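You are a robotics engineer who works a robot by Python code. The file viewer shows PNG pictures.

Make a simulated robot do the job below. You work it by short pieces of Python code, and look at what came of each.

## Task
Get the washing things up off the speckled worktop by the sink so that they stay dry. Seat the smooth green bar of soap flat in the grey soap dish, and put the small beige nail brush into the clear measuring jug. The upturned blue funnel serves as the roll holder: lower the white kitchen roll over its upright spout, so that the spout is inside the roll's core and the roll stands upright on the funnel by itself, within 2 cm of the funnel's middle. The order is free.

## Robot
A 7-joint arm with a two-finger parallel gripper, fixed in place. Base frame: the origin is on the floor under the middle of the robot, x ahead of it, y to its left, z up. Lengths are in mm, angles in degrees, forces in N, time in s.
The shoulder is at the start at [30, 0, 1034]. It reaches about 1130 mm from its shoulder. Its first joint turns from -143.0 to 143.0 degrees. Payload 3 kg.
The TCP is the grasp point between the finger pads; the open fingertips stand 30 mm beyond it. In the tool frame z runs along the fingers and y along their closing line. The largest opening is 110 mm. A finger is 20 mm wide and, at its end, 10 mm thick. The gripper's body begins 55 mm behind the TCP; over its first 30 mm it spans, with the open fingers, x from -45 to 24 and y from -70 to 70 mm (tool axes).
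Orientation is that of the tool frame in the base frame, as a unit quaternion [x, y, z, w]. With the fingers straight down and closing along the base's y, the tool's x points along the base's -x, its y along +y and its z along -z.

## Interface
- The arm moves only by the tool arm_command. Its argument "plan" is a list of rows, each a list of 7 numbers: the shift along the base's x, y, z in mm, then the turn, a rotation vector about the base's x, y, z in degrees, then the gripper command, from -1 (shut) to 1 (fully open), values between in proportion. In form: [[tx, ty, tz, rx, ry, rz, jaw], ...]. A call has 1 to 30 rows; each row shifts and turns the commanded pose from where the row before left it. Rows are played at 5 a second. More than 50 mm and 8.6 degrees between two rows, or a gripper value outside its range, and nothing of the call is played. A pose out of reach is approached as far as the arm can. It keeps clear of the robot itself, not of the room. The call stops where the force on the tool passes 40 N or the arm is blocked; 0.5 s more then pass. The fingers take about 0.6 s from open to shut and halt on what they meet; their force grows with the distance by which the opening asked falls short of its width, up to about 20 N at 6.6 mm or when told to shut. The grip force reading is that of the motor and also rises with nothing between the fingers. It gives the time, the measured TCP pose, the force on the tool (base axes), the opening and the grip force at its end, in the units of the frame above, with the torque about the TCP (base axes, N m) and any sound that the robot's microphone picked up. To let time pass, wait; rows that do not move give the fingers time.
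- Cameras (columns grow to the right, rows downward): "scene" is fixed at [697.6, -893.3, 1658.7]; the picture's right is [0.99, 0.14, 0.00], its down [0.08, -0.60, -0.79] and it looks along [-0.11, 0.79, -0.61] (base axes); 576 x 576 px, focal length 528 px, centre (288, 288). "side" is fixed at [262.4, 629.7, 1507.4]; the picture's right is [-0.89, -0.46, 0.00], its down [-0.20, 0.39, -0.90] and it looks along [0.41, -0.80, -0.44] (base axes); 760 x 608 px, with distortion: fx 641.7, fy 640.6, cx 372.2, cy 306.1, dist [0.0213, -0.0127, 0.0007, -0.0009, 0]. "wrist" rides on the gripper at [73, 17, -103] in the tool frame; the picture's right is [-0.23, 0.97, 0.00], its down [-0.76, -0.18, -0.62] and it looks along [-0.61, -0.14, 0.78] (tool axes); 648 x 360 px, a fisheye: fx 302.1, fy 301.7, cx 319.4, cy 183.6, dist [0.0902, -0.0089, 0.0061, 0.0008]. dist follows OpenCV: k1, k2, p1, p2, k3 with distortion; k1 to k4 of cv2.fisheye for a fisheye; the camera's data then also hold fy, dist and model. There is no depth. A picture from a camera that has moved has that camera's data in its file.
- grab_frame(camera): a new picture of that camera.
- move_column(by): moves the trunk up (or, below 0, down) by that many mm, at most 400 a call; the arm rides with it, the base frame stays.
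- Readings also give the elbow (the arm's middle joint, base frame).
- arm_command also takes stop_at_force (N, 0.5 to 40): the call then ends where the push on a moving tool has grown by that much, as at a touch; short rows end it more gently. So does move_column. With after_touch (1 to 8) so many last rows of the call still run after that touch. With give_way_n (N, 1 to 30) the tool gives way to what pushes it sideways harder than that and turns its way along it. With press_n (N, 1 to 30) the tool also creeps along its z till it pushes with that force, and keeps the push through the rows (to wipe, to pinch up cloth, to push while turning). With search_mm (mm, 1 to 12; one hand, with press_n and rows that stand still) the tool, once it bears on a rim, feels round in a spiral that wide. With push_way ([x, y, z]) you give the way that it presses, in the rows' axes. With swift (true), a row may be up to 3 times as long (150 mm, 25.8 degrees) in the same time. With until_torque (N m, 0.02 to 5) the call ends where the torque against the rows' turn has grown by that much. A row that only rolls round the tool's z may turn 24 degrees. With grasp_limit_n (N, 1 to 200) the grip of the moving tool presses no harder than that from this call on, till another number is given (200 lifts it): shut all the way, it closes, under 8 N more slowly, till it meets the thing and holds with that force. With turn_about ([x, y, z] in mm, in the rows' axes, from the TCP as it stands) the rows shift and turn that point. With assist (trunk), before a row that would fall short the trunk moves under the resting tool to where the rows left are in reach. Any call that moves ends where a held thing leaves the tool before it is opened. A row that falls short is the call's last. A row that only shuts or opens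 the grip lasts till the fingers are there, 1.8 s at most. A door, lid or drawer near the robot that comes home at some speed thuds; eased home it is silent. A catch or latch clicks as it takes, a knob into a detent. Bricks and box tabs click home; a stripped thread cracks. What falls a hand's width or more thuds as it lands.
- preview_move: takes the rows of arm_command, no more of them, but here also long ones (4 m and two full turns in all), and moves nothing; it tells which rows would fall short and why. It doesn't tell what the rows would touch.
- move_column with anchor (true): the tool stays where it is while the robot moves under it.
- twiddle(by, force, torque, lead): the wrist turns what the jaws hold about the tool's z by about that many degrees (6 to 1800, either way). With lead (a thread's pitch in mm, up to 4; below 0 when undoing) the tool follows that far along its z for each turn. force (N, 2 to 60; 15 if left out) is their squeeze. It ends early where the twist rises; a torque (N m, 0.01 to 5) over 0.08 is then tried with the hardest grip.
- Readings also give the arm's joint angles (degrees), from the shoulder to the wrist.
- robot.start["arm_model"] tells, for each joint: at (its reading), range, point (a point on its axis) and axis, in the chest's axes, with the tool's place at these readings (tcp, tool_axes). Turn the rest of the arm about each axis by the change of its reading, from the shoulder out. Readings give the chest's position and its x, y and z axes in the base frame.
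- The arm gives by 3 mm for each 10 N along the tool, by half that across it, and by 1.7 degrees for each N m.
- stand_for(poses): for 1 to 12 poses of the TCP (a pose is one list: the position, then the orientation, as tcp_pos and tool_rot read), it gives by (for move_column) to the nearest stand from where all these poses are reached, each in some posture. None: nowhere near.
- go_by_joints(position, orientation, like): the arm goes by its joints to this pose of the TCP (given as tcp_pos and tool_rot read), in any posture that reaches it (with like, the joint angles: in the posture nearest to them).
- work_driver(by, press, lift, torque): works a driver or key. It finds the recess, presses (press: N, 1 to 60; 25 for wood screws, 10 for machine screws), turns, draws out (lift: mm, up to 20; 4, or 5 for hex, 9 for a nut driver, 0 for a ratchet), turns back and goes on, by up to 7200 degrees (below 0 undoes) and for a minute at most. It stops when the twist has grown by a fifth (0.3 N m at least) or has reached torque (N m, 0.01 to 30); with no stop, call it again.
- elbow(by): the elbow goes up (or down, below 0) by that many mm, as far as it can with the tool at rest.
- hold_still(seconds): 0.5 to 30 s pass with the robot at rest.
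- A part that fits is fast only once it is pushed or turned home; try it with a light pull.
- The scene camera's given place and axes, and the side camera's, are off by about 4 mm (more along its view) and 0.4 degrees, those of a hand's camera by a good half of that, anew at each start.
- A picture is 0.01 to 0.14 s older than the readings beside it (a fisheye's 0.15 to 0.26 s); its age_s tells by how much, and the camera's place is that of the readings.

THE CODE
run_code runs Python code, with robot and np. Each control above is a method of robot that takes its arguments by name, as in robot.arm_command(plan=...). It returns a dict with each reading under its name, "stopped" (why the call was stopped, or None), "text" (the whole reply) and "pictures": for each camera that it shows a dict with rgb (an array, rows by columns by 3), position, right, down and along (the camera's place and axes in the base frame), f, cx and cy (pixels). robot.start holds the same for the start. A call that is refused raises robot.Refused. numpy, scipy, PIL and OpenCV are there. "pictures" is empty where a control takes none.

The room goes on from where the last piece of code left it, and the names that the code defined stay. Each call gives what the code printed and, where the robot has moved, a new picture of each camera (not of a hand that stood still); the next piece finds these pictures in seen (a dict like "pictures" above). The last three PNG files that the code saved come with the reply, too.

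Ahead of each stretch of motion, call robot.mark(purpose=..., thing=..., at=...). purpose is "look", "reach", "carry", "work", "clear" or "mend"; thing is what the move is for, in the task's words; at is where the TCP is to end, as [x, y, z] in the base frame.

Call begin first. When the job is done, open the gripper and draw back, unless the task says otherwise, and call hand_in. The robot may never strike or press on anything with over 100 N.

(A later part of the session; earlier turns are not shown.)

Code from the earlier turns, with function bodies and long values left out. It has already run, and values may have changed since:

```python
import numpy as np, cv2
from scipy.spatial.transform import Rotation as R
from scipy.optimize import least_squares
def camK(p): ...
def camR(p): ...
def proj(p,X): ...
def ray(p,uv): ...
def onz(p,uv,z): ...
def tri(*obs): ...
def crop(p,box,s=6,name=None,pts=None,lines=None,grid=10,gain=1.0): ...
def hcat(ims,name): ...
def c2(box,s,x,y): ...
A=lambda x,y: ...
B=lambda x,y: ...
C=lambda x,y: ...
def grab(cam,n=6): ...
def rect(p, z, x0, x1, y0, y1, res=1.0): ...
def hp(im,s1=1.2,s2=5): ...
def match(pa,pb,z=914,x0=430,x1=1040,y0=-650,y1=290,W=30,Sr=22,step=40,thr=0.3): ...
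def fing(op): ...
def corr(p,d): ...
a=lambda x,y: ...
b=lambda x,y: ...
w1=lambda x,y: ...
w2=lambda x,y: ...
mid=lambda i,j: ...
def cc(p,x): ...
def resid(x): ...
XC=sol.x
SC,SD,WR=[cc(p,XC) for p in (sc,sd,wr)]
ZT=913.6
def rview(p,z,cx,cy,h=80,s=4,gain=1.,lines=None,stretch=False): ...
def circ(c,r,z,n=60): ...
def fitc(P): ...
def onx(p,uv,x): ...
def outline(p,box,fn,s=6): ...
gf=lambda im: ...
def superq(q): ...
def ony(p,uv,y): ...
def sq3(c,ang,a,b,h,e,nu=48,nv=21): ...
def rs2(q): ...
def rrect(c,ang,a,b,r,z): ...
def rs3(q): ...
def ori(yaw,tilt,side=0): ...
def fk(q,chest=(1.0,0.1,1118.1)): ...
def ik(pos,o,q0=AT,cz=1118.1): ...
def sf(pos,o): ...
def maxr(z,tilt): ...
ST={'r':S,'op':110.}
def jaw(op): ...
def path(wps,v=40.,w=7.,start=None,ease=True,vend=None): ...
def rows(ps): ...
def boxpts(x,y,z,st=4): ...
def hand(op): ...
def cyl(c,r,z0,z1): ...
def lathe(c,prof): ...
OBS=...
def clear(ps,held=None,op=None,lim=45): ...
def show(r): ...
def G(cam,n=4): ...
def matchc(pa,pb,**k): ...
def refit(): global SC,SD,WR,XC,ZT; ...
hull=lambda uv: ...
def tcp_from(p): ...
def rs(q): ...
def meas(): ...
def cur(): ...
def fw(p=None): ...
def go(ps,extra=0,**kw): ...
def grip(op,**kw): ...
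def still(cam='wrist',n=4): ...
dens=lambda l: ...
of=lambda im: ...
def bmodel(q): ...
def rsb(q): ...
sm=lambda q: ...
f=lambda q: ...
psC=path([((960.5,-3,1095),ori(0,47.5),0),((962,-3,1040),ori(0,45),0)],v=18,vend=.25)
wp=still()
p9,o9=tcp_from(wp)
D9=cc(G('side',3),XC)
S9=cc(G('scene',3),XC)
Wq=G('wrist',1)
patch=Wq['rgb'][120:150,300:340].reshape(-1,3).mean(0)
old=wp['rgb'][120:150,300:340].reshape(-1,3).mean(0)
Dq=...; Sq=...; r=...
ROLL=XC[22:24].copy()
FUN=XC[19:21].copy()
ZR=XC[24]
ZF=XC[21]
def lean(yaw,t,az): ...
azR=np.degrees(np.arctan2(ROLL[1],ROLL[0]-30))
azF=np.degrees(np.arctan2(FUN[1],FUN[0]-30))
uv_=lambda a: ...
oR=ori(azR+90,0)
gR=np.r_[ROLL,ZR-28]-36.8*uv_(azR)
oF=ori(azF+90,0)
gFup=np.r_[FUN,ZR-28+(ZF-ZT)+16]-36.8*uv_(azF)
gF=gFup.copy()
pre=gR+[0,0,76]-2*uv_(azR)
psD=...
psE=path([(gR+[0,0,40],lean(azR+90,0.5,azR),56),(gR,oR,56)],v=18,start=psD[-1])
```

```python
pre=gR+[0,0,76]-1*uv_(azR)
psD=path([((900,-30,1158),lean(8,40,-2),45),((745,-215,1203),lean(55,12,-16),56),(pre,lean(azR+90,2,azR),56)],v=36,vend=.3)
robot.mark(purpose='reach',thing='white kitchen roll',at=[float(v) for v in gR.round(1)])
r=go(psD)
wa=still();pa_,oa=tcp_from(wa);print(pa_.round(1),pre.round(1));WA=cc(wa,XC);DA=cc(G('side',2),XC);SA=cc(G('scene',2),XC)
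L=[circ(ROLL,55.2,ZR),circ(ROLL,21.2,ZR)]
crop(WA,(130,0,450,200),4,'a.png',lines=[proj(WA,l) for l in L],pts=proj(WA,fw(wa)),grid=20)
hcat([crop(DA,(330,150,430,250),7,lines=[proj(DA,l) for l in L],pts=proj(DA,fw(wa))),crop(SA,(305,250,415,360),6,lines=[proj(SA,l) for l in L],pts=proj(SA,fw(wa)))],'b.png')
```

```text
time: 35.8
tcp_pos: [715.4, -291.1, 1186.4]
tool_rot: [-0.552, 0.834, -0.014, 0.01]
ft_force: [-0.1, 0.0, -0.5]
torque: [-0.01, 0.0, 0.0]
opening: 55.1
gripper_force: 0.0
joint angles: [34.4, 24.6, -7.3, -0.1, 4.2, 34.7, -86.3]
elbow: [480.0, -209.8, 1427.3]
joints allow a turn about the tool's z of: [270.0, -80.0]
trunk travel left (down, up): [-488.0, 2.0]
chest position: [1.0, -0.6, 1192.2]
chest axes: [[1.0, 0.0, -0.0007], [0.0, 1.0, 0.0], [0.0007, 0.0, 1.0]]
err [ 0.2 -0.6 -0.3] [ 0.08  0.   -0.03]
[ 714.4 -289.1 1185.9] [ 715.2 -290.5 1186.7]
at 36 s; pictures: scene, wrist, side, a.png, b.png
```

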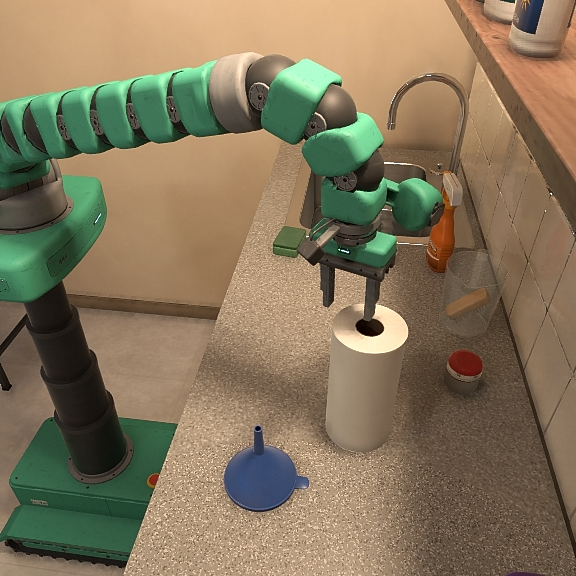

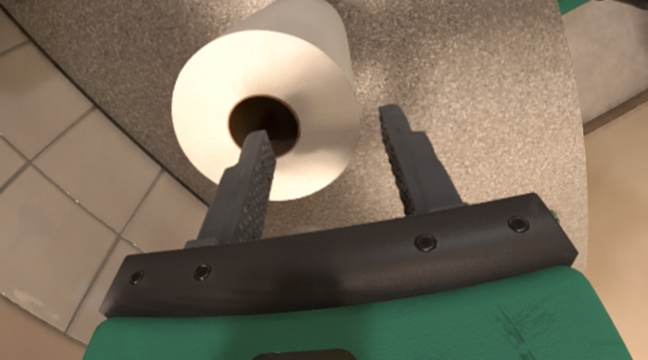

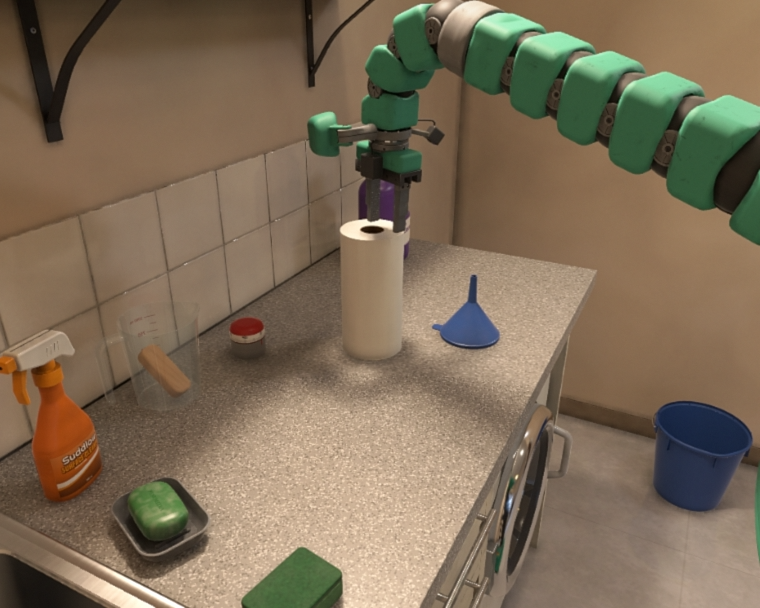

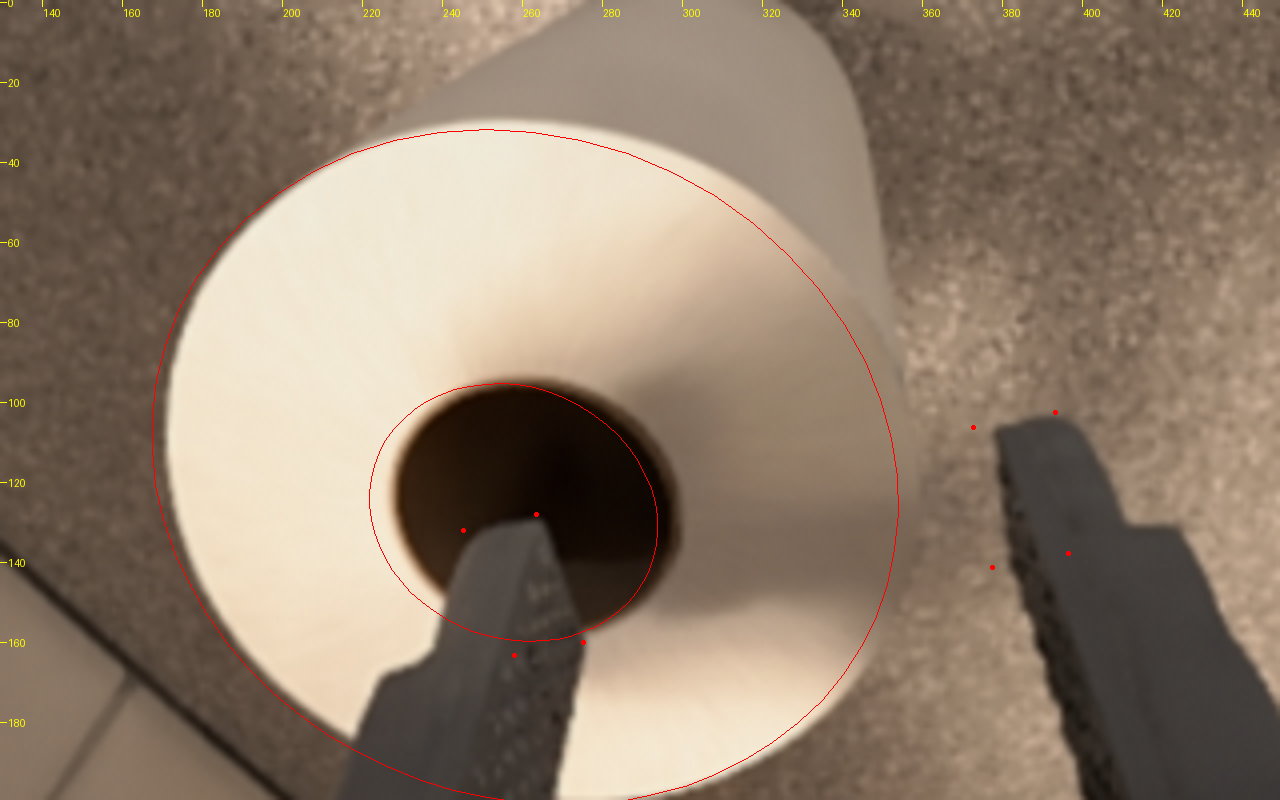

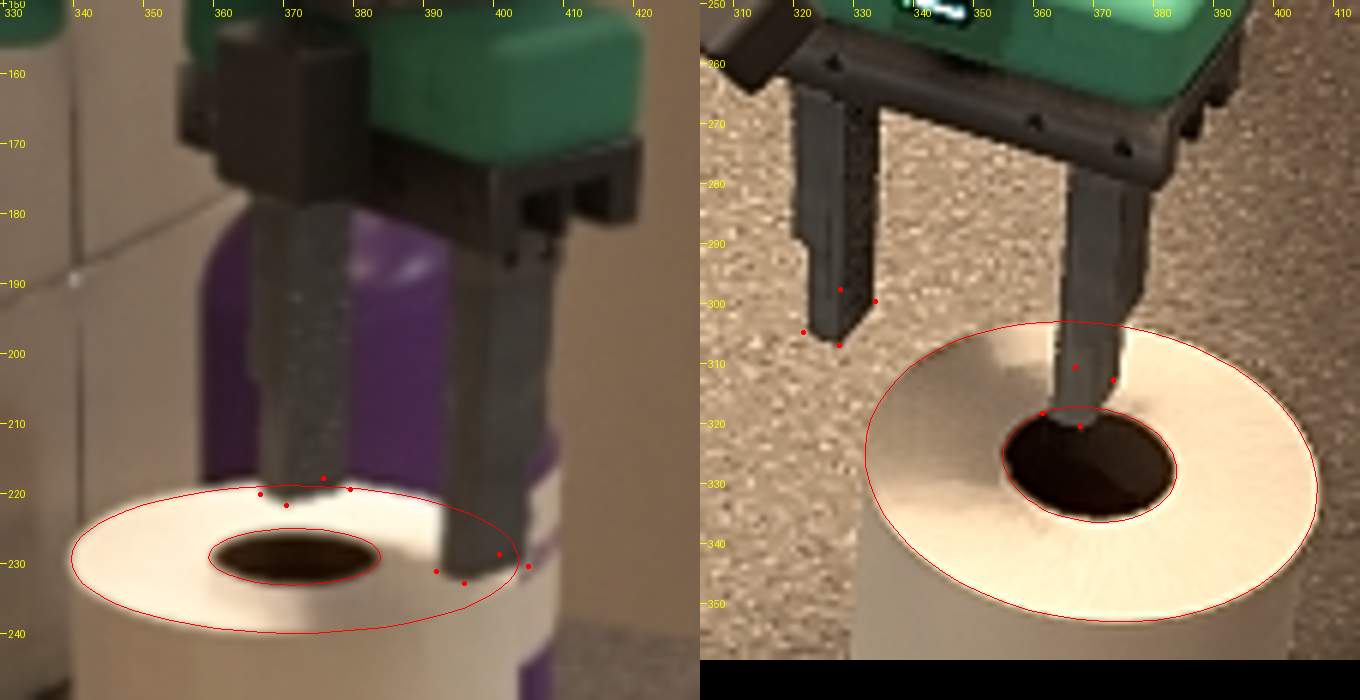

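```python
psE=path([(gR+[0,0,40],lean(azR+90,0.3,azR),56),(gR,oR,56)],v=20,vend=.3)
r=go(psE)
if r['stopped'] is None:
    r=grip(0,grasp_limit_n=20)
wb=still();pb_,ob=tcp_from(wb);print(pb_.round(1));WB=cc(wb,XC);DB=cc(G('side',2),XC);SB=cc(G('scene',2),XC)
L=[circ(ROLL,55.2,ZR),circ(ROLL,21.2,ZR),circ(ROLL,55.2,ZT)]
hcat([crop(DB,(320,190,430,370),5,lines=[proj(DA,l) for l in L]),crop(SB,(305,280,415,460),5,lines=[proj(SA,l) for l in L])],'b.png')
```

```text
time: 37.7
tcp_pos: [715.9, -291.2, 1109.7]
tool_rot: [-0.553, 0.834, -0.001, -0.002]
ft_force: [0.1, -0.6, -0.3]
torque: [0.04, 0.03, 0.01]
opening: 55.1
gripper_force: 0.1
joint angles: [34.7, 25.7, -7.8, 1.6, 3.2, 32.0, -86.1]
elbow: [491.2, -213.6, 1386.5]
joints allow a turn about the tool's z of: [270.0, -90.0]
trunk travel left (down, up): [-488.0, 2.0]
chest position: [1.1, -0.7, 1192.2]
chest axes: [[1.0, 0.0, -0.0008], [0.0, 1.0, 0.0], [0.0008, 0.0, 1.0]]
err [-0.2 -0.3 -1. ] [-0.22  0.13  0.07]
time: 38.7
tcp_pos: [714.7, -290.0, 1110.9]
tool_rot: [-0.552, 0.834, -0.001, -0.002]
ft_force: [0.3, 0.4, 0.0]
mean force: [-0.14, -0.05, 0.38]
torque: [0.09, 0.02, 0.0]
opening: 32.5
gripper_force: 19.8
joint angles: [34.6, 25.7, -7.8, 1.6, 3.2, 32.0, -86.1]
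elbow: [491.2, -209.2, 1388.9]
joints allow a turn about the tool's z of: [270.0, -90.0]
trunk travel left (down, up): [-488.0, 2.0]
chest position: [1.1, -0.7, 1192.2]
chest axes: [[1.0, 0.0, -0.0008], [0.0, 1.0, 0.0001], [0.0008, -0.0001, 1.0]]
[ 714.6 -289.7 1110.3]
at 39 s; pictures: scene, wrist, side, b.png
```

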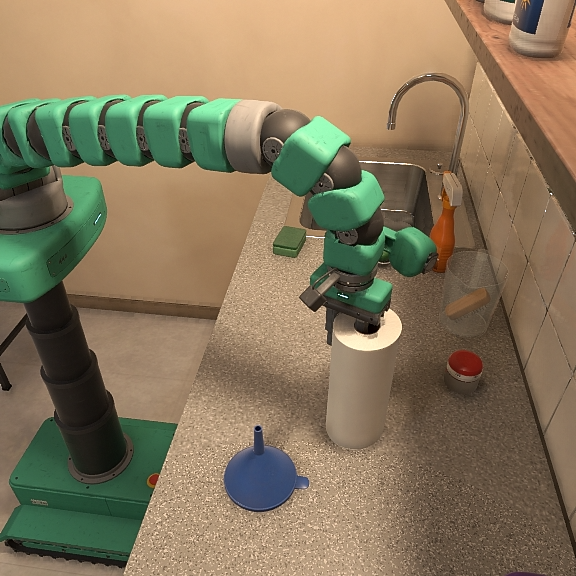

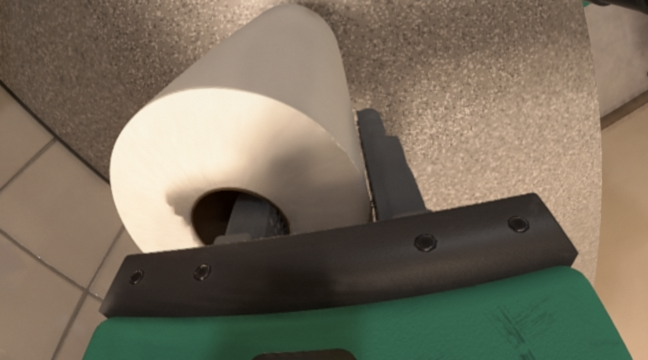

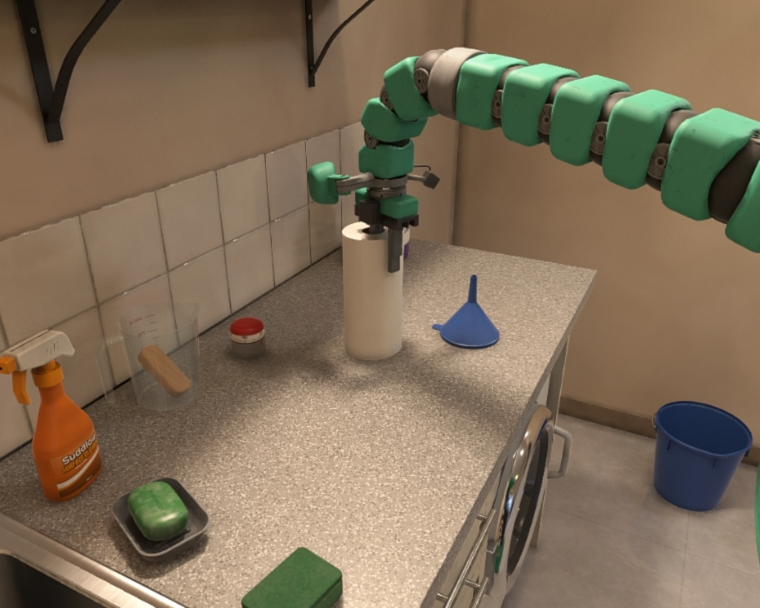

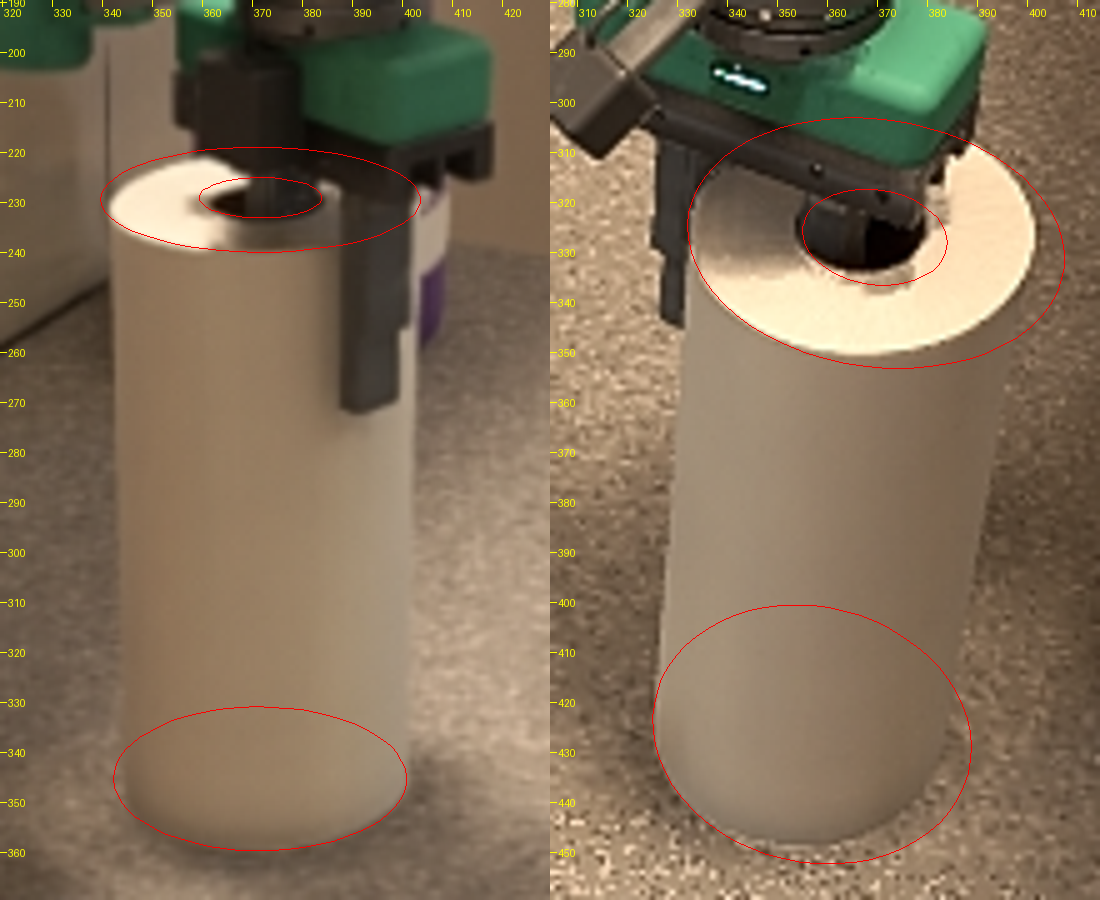

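```python
hr=np.vstack([circ((0,-34.5),rr,201.5,60) for rr in(21,30,38,46,55)]+[circ((0,-34.5),55,z,60) for z in range(-28,200,8)])
gFup=np.r_[FUN,gR[2]+(ZF-ZT)+17]-34*uv_(azF)
psF=path([(gR+[-3,0,35],oR,0),(gR+[-45,-22,128],ori(azR+86,0),0),(gFup+[35,32,4],ori(azF+93,0),0),(gFup,oF,0)],v=26,vend=.2)
ob_=OBS.pop('roll');c=clear(psF,hr,34);tx=robot.preview_move(plan=rows(psF))['text'];print(len(psF),c,tx);print(np.array(rows(psF)).round(1))
if tx.startswith('every') and c[('held','funnel')][0]>13:
    robot.mark(purpose='carry',thing='white kitchen roll over the funnel spout',at=[float(v) for v in np.r_[gFup[:2],1163].round(1)])
    r=go(psF,grasp_limit_n=12)
    wc=still();pc_,oc_=tcp_from(wc);print(pc_.round(1));WC=cc(wc,XC);DC=cc(G('side',3),XC);SC2=cc(G('scene',3),XC)
    L=[oc_.apply(circ((0,-34.5),54,z))+pc_ for z in(-28,201.5)]
    hcat([crop(DC,(420,120,540,350),5,lines=[proj(DC,l) for l in L]),crop(SC2,(195,270,325,520),5,lines=[proj(SC2,l) for l in L])],'b.png')
```

```text
17 {('held', 'table'): (0.1, 0), ('wrist', 'shelf'): (44.6, 6), ('held', 'funnel'): (19.5, 14)} every row is in reach
[[ -0.2   0.    8.2   0.   -0.   -0.   -1. ]
 [ -1.6   0.   17.1   0.   -0.   -0.   -1. ]
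 [ -4.   -0.7  24.5   0.   -0.   -0.2  -1. ]
 [ -7.5  -3.3  24.5   0.   -0.   -0.7  -1. ]
 [ -9.8  -5.1  23.4   0.    0.   -1.   -1. ]
 [-12.6  -7.2  21.3   0.    0.   -1.3  -1. ]
 [-17.6 -12.3  13.7   0.    0.   -1.8  -1. ]
 [-16.5 -16.7   6.8  -0.    0.   -1.9  -1. ]
 [-14.4 -15.9   4.1  -0.   -0.   -1.7  -1. ]
 [-12.9 -14.2   2.3   0.   -0.   -1.4  -1. ]
 [-11.8 -11.9   0.6   0.   -0.   -1.2  -1. ]
 [-10.3  -9.7  -0.3   0.   -0.   -0.9  -1. ]
 [ -8.5  -7.8  -0.8   0.   -0.   -0.7  -1. ]
 [ -6.7  -6.   -1.1  -0.    0.   -0.5  -1. ]
 [ -4.8  -4.2  -1.1  -0.    0.   -0.4  -1. ]
 [ -2.9  -2.5  -0.8  -0.    0.   -0.2  -1. ]]
time: 42.3
tcp_pos: [573.0, -408.9, 1253.0]
tool_rot: [-0.449, 0.894, 0.001, -0.003]
ft_force: [0.1, 0.5, -1.4]
torque: [0.06, 0.04, 0.0]
opening: 31.7
gripper_force: 12.9
joint angles: [39.9, 18.3, -1.9, 6.8, 2.0, 32.7, -89.9]
elbow: [383.4, -270.4, 1525.3]
joints allow a turn about the tool's z of: [270.0, -80.0]
trunk travel left (down, up): [-488.0, 2.0]
chest position: [0.9, -0.7, 1192.2]
chest axes: [[1.0, 0.0, -0.0007], [0.0, 1.0, 0.0001], [0.0007, -0.0001, 1.0]]
err [-1.  -0.5 -0.2] [-0.05  0.36  0.23]
[ 574.7 -407.3 1254.2]
at 42 s; pictures: scene, wrist, side, b.png
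```

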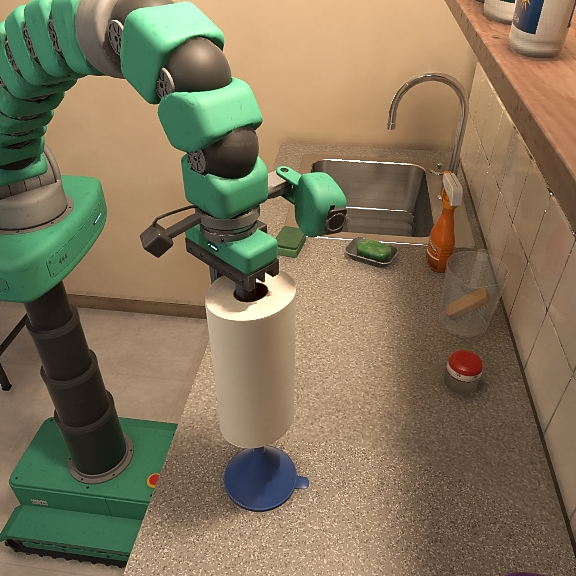

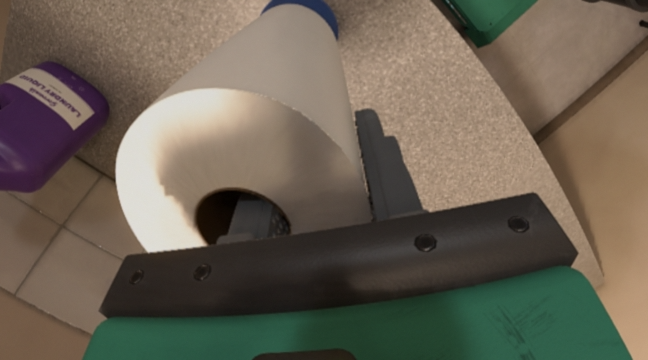

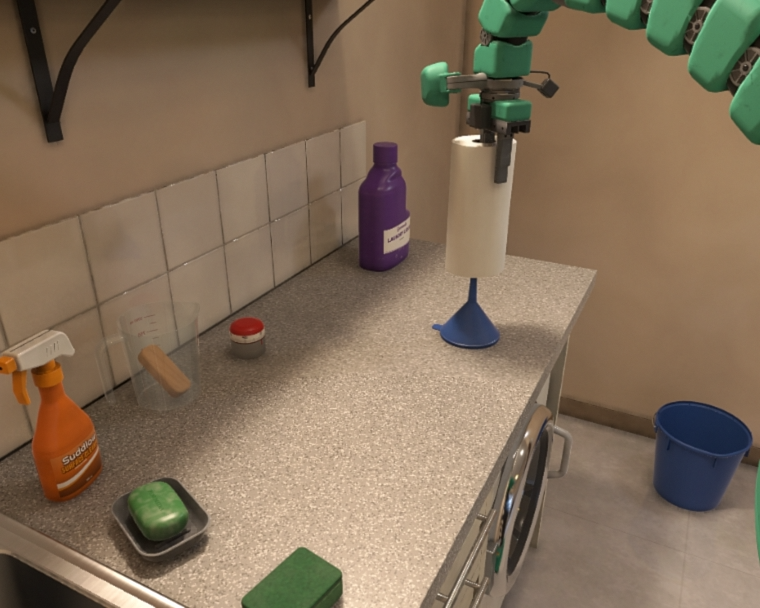

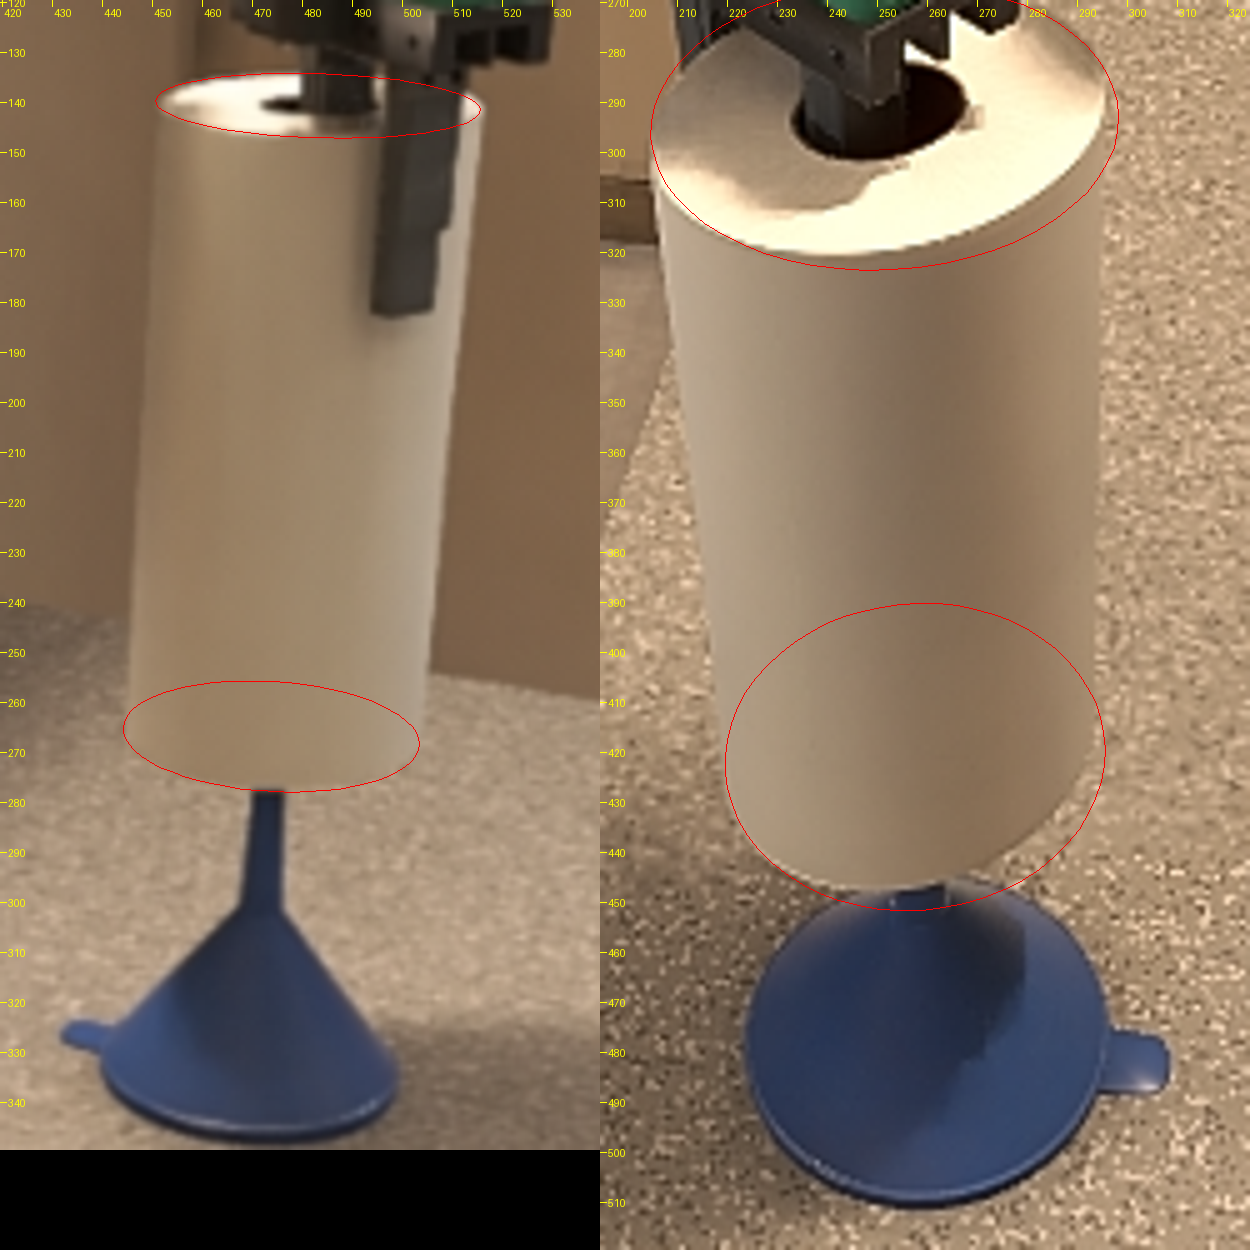

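```python
def rollm(q,yaw=None,n=180):
    x,y,z,tx,ty,a,b=q;t=np.linspace(0,2*np.pi,n);Rz=R.from_euler('z',azF if yaw is None else yaw,degrees=True)
    e=Rz.apply(np.c_[a*np.cos(t),b*np.sin(t),0*t]);Rt=R.from_rotvec(np.radians([tx,ty,0]))
    return Rt.apply(e)+[x,y,z],Rt.apply(e+[0,0,ZR-ZT])+[x,y,z]
from scipy.ndimage import map_coordinates,gaussian_filter1d
def edges(p,q,vmin,rng=4):
    H=hull(proj(p,np.vstack(rollm(q))));H=np.vstack([H,H[:1]]);s=np.r_[0,np.cumsum(np.linalg.norm(np.diff(H,axis=0),axis=1))]
    ss=np.arange(0,s[-1],3.);f=lambda u:np.c_[np.interp(u%s[-1],s,H[:,0]),np.interp(u%s[-1],s,H[:,1])]
    Pp=f(ss);Tn=f(ss+1)-f(ss-1);Tn/=np.linalg.norm(Tn,axis=1,keepdims=True);N=np.c_[Tn[:,1],-Tn[:,0]];out=[];d=np.arange(-rng,rng+.01,.25);im=p['rgb'].astype(float)
    for a,t,n in zip(Pp,Tn,N):
        if a[1]<vmin:continue
        Q=a+d[:,None,None]*n+np.arange(-4,5)[None,:,None]*t
        pr=np.stack([map_coordinates(im[...,c],[Q[...,1],Q[...,0]],order=1).mean(1) for c in range(3)],1)
        g=np.linalg.norm(gaussian_filter1d(pr,2.5,axis=0,order=1,mode='nearest'),axis=1);k=g.argmax()
        if g[k]>1.5 and 1<k<len(d)-2:out.append(a+d[k]*n)
    return np.array(out)
def fitroll(q,views,yaw=None):
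    for rng in(4,3):
        E=[edges(p,q,v,rng) for p,v in views]
        def f(q):
            r=[]
            for (p,_),e in zip(views,E):
                uv=proj(p,np.vstack(rollm(q)));H=uv[cv2.convexHull(uv.astype(np.float32),returnPoints=False)[:,0]]
                Tn=np.roll(H,-1,0)-H;Tn/=np.linalg.norm(Tn,axis=1,keepdims=True)+1e-12;N=np.c_[Tn[:,1],-Tn[:,0]]
                if ((H-H.mean(0))*N).sum()<0:N=-N
                r.append((e@N.T-(H*N).sum(1)).max(1))
            return np.concatenate(r)
        s=least_squares(f,q,loss='cauchy',f_scale=.5);q=s.x
    print(q.round(2),np.median(np.abs(s.fun)).round(2),len(s.fun));return q,E
print('start check');q0,E0=fitroll(np.r_[ROLL,ZT,0,0,55,55],[(SC,345),(SD,245)])
q,E=fitroll(np.array([599,-427,1052,0,0,49,56.]),[(SC2,305),(DC,148)]);print(FUN)
hcat([crop(DC,(420,120,540,350),5,lines=[proj(DC,l) for l in rollm(q)],pts=E[1]),crop(SC2,(195,270,325,520),5,lines=[proj(SC2,l) for l in rollm(q)],pts=E[0])],'b.png')
crop(WC,(100,0,450,260),3,'a.png',lines=[proj(WC,l) for l in rollm(q)]+[proj(WC,circ(FUN,57.5,ZT+2))],grid=20)
```

```text
start check
[ 7.5006e+02 -3.0531e+02  9.0972e+02 -1.4000e-01 -4.0000e-02  5.5610e+01
  5.5520e+01] 0.2 143
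[ 5.99810e+02 -4.24290e+02  1.05374e+03  2.50000e-01  1.60000e-01
  4.87400e+01  5.59100e+01] 0.19 203
[ 601.16660308 -428.8262593 ]
at 42 s; pictures: b.png, a.png
```

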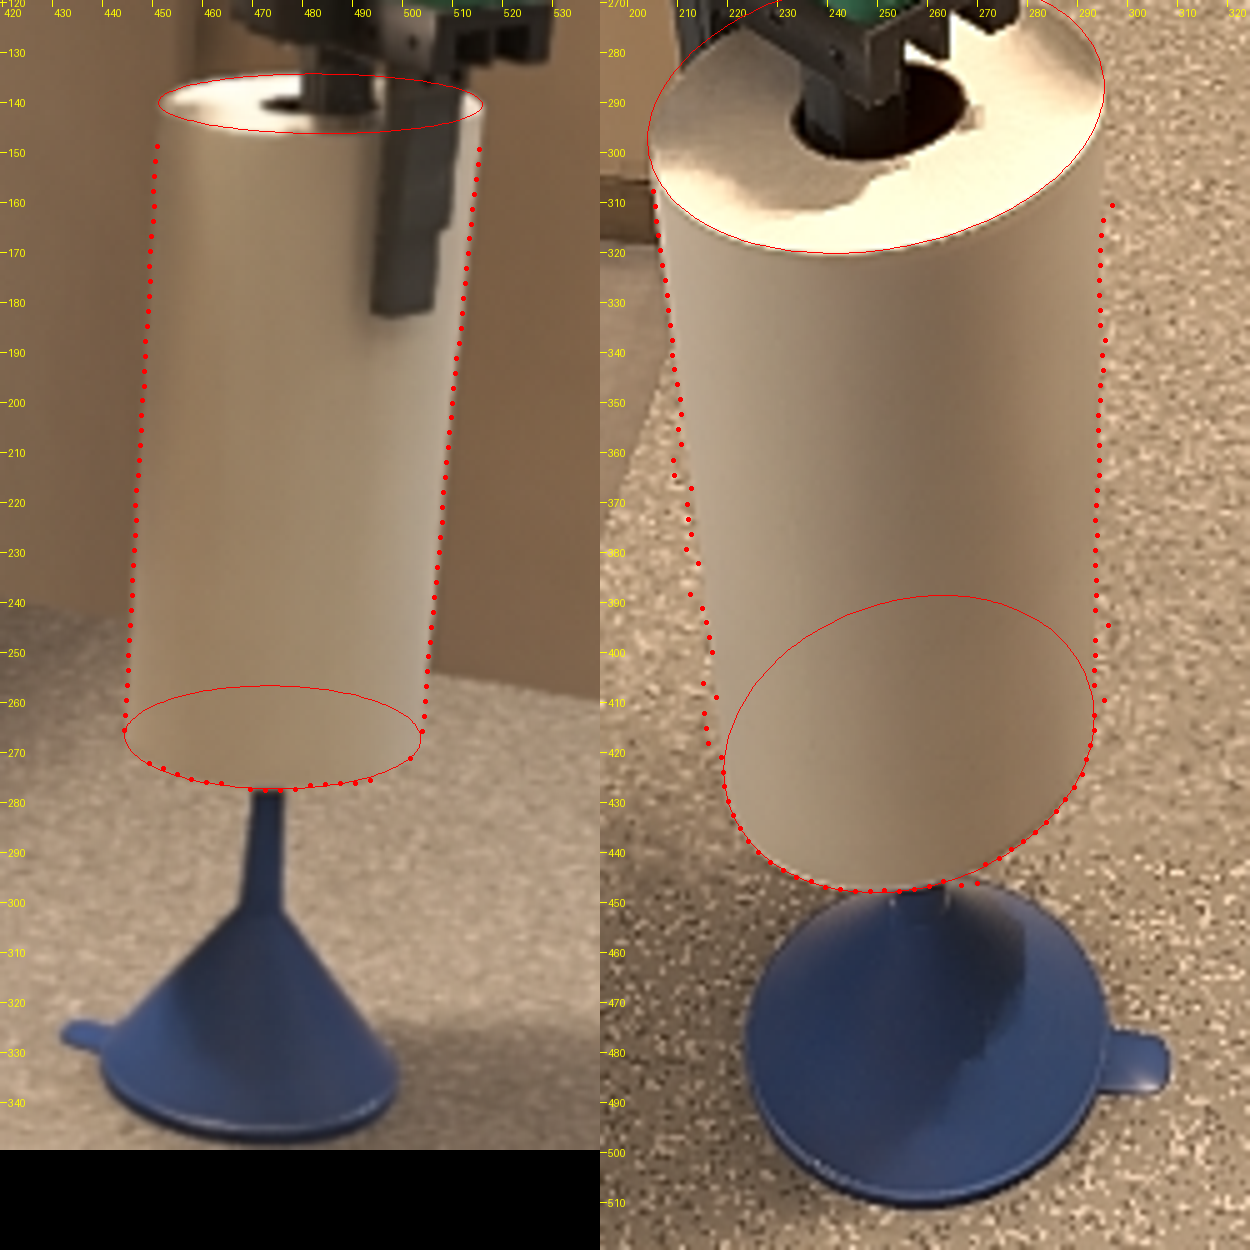

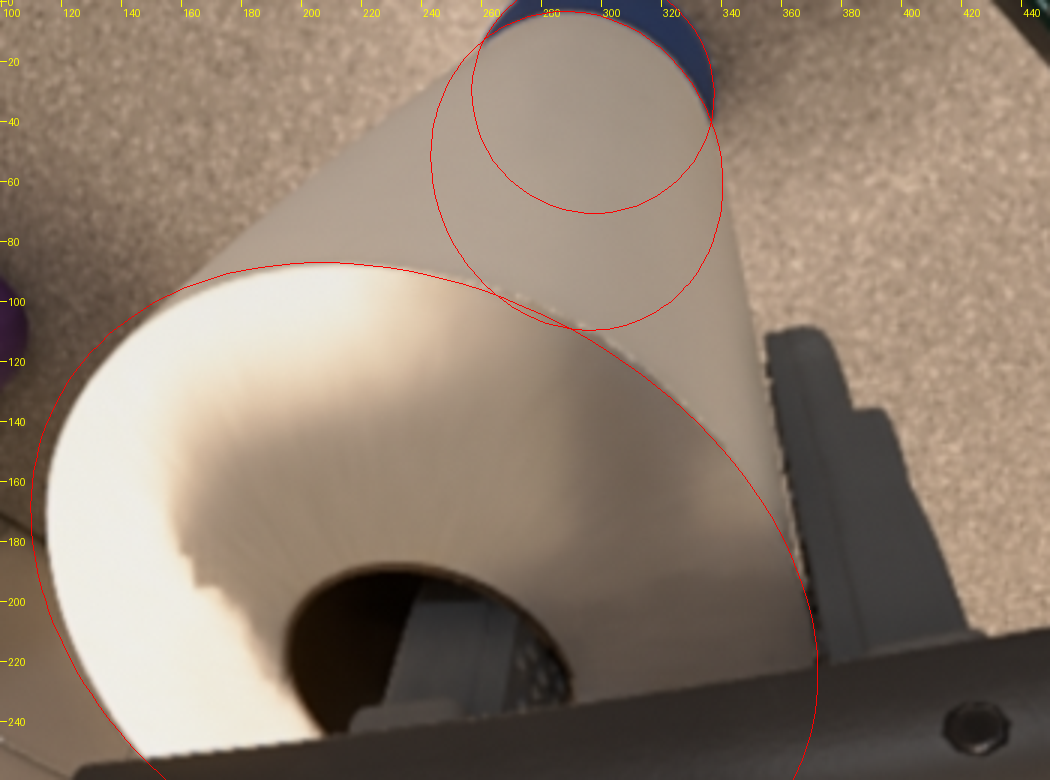

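```python
p0,o0=cur();tF=uv_(azF+90);sh=-2.3*tF+0.5*uv_(azF)
psG=path([(p0+sh+[0,0,-25],oF,0),(p0+sh+[0,0,-80],oF,0)],v=13,vend=.3)
robot.mark(purpose='carry',thing='white kitchen roll down onto the funnel',at=[float(v) for v in (p0+sh+[0,0,-93]).round(1)])
r=go(psG)
wc=still();pc_,oc_=tcp_from(wc);print(pc_.round(1),cur()[0].round(1));DC=cc(G('side',3),XC);SC2=cc(G('scene',3),XC)
q,E=fitroll(np.r_[q[:3]+sh+[0,0,-80],q[3:]],[(SC2,360),(DC,195)]);print('radial,tang',((q[:2]-FUN)@uv_(azF)[:2]).round(1),((q[:2]-FUN)@tF[:2]).round(1))
Lf=[circ(FUN,57.5,ZT+3),circ(FUN,21,ZT+52)]
hcat([crop(DC,(420,160,540,355),5,lines=[proj(DC,l) for l in list(rollm(q))+Lf]),crop(SC2,(195,320,325,520),5,lines=[proj(SC2,l) for l in list(rollm(q))+Lf])],'b.png')
crop(SD,(425,265,510,355),8,'a.png',lines=[proj(SD,l) for l in Lf])
```

```text
time: 44.6
tcp_pos: [572.0, -410.7, 1172.2]
tool_rot: [-0.445, 0.895, 0.001, 0.0]
ft_force: [0.2, -0.1, -1.0]
torque: [0.0, 0.07, -0.02]
opening: 31.7
gripper_force: 12.5
joint angles: [39.5, 18.7, -1.6, 10.2, 1.9, 27.7, -90.0]
elbow: [391.7, -275.1, 1490.7]
joints allow a turn about the tool's z of: [260.0, -80.0]
trunk travel left (down, up): [-488.0, 2.0]
chest position: [0.9, -0.7, 1192.2]
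chest axes: [[1.0, 0.0, -0.0007], [0.0, 1.0, 0.0001], [0.0007, -0.0001, 1.0]]
err [-1.  -0.1 -1. ] [ 0.1   0.05 -0.23]
[ 571.8 -410.  1173. ] [ 573.  -410.6 1173.2]
[ 5.9930e+02 -4.2575e+02  9.7258e+02  1.3300e+00  1.8000e-01  4.8940e+01
  5.5730e+01] 0.18 175
radial,tang -3.3 1.3
at 45 s; pictures: scene, wrist, side, b.png, a.png
```

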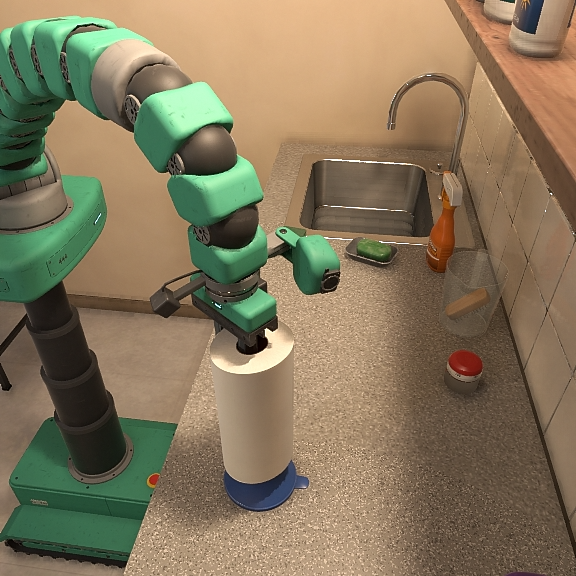

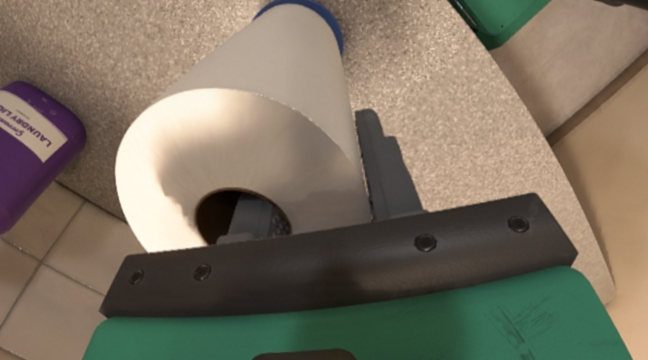

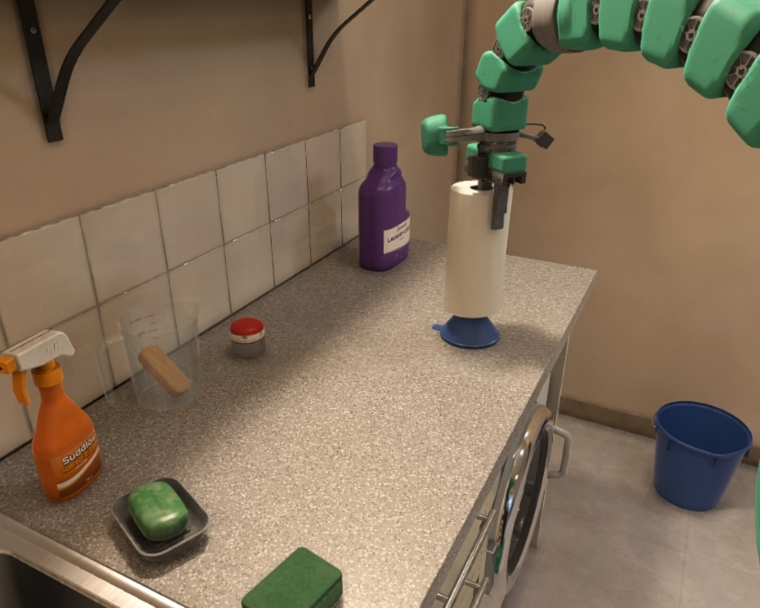

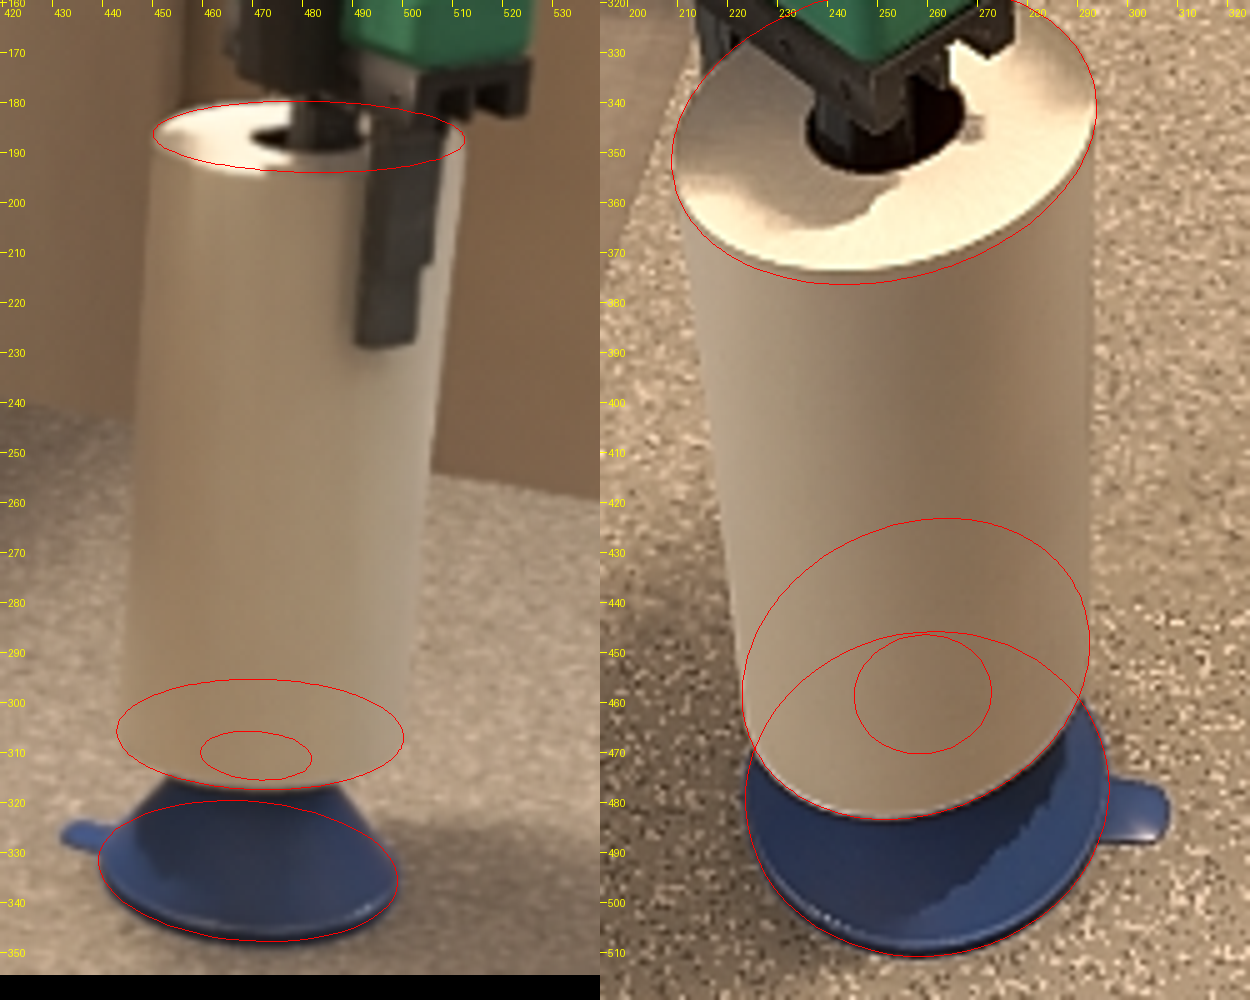

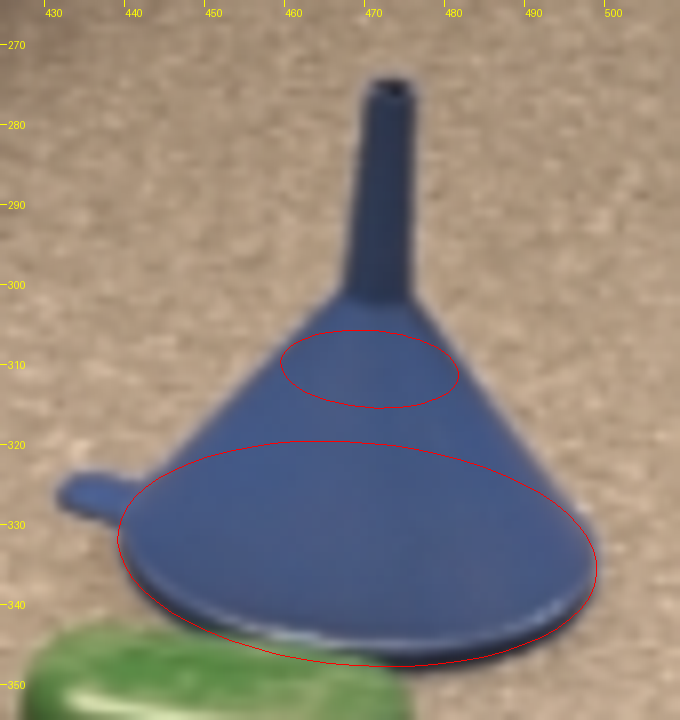

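```python
p0,o0=cur();dz=np.cumsum([3,3,2,1.5,1.2,1.2,1.2,1.2,1.2,1.2,1.2,1.2])
ps=[(p0,o0,0)]+[(p0-0.6*tF*min(1,d/6)+[0,0,-d],o0,0) for d in dz]
r=go(ps,stop_at_force=3)
wd=still();pd_,od=tcp_from(wd);print(pd_.round(1));DC=cc(G('side',3),XC);SC2=cc(G('scene',3),XC)
q,E=fitroll(np.r_[q[:3]+pd_-pc_,0,0,q[5:]],[(SC2,368),(DC,202)]);print('radial,tang',((q[:2]-FUN)@uv_(azF)[:2]).round(1),((q[:2]-FUN)@tF[:2]).round(1))
hcat([crop(DC,(420,160,540,355),5,lines=[proj(DC,l) for l in list(rollm(q))+Lf[:1]]),crop(SC2,(195,320,325,520),5,lines=[proj(SC2,l) for l in list(rollm(q))+Lf[:1]])],'b.png')
```

```text
time: 45.7
tcp_pos: [571.4, -411.1, 1170.6]
tool_rot: [-0.445, 0.895, 0.001, 0.0]
ft_force: [0.1, -0.4, -0.9]
torque: [0.03, 0.08, 0.0]
opening: 31.4
gripper_force: 12.7
joint angles: [39.4, 18.6, -1.5, 10.3, 1.9, 27.6, -90.1]
elbow: [389.3, -273.9, 1489.3]
joints allow a turn about the tool's z of: [260.0, -80.0]
trunk travel left (down, up): [-488.0, 2.0]
chest position: [0.9, -0.8, 1192.2]
chest axes: [[1.0, 0.0, -0.0007], [0.0, 1.0, 0.0001], [0.0007, -0.0001, 1.0]]
stopped in row 3: the force on the tool changed by as much as was asked; the commanded pose now lies on the row's line, as far along as the tool got
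err [-1.2 -0.1 16.5] [ 0.1   0.05 -0.23]
[ 572.  -408.8 1170.7]
[ 5.9914e+02 -4.2657e+02  9.7128e+02  4.5000e-01 -1.8000e-01  4.8440e+01
  5.5780e+01] 0.2 168
radial,tang -3.0 0.6
at 46 s; pictures: scene, wrist, side, b.png
```

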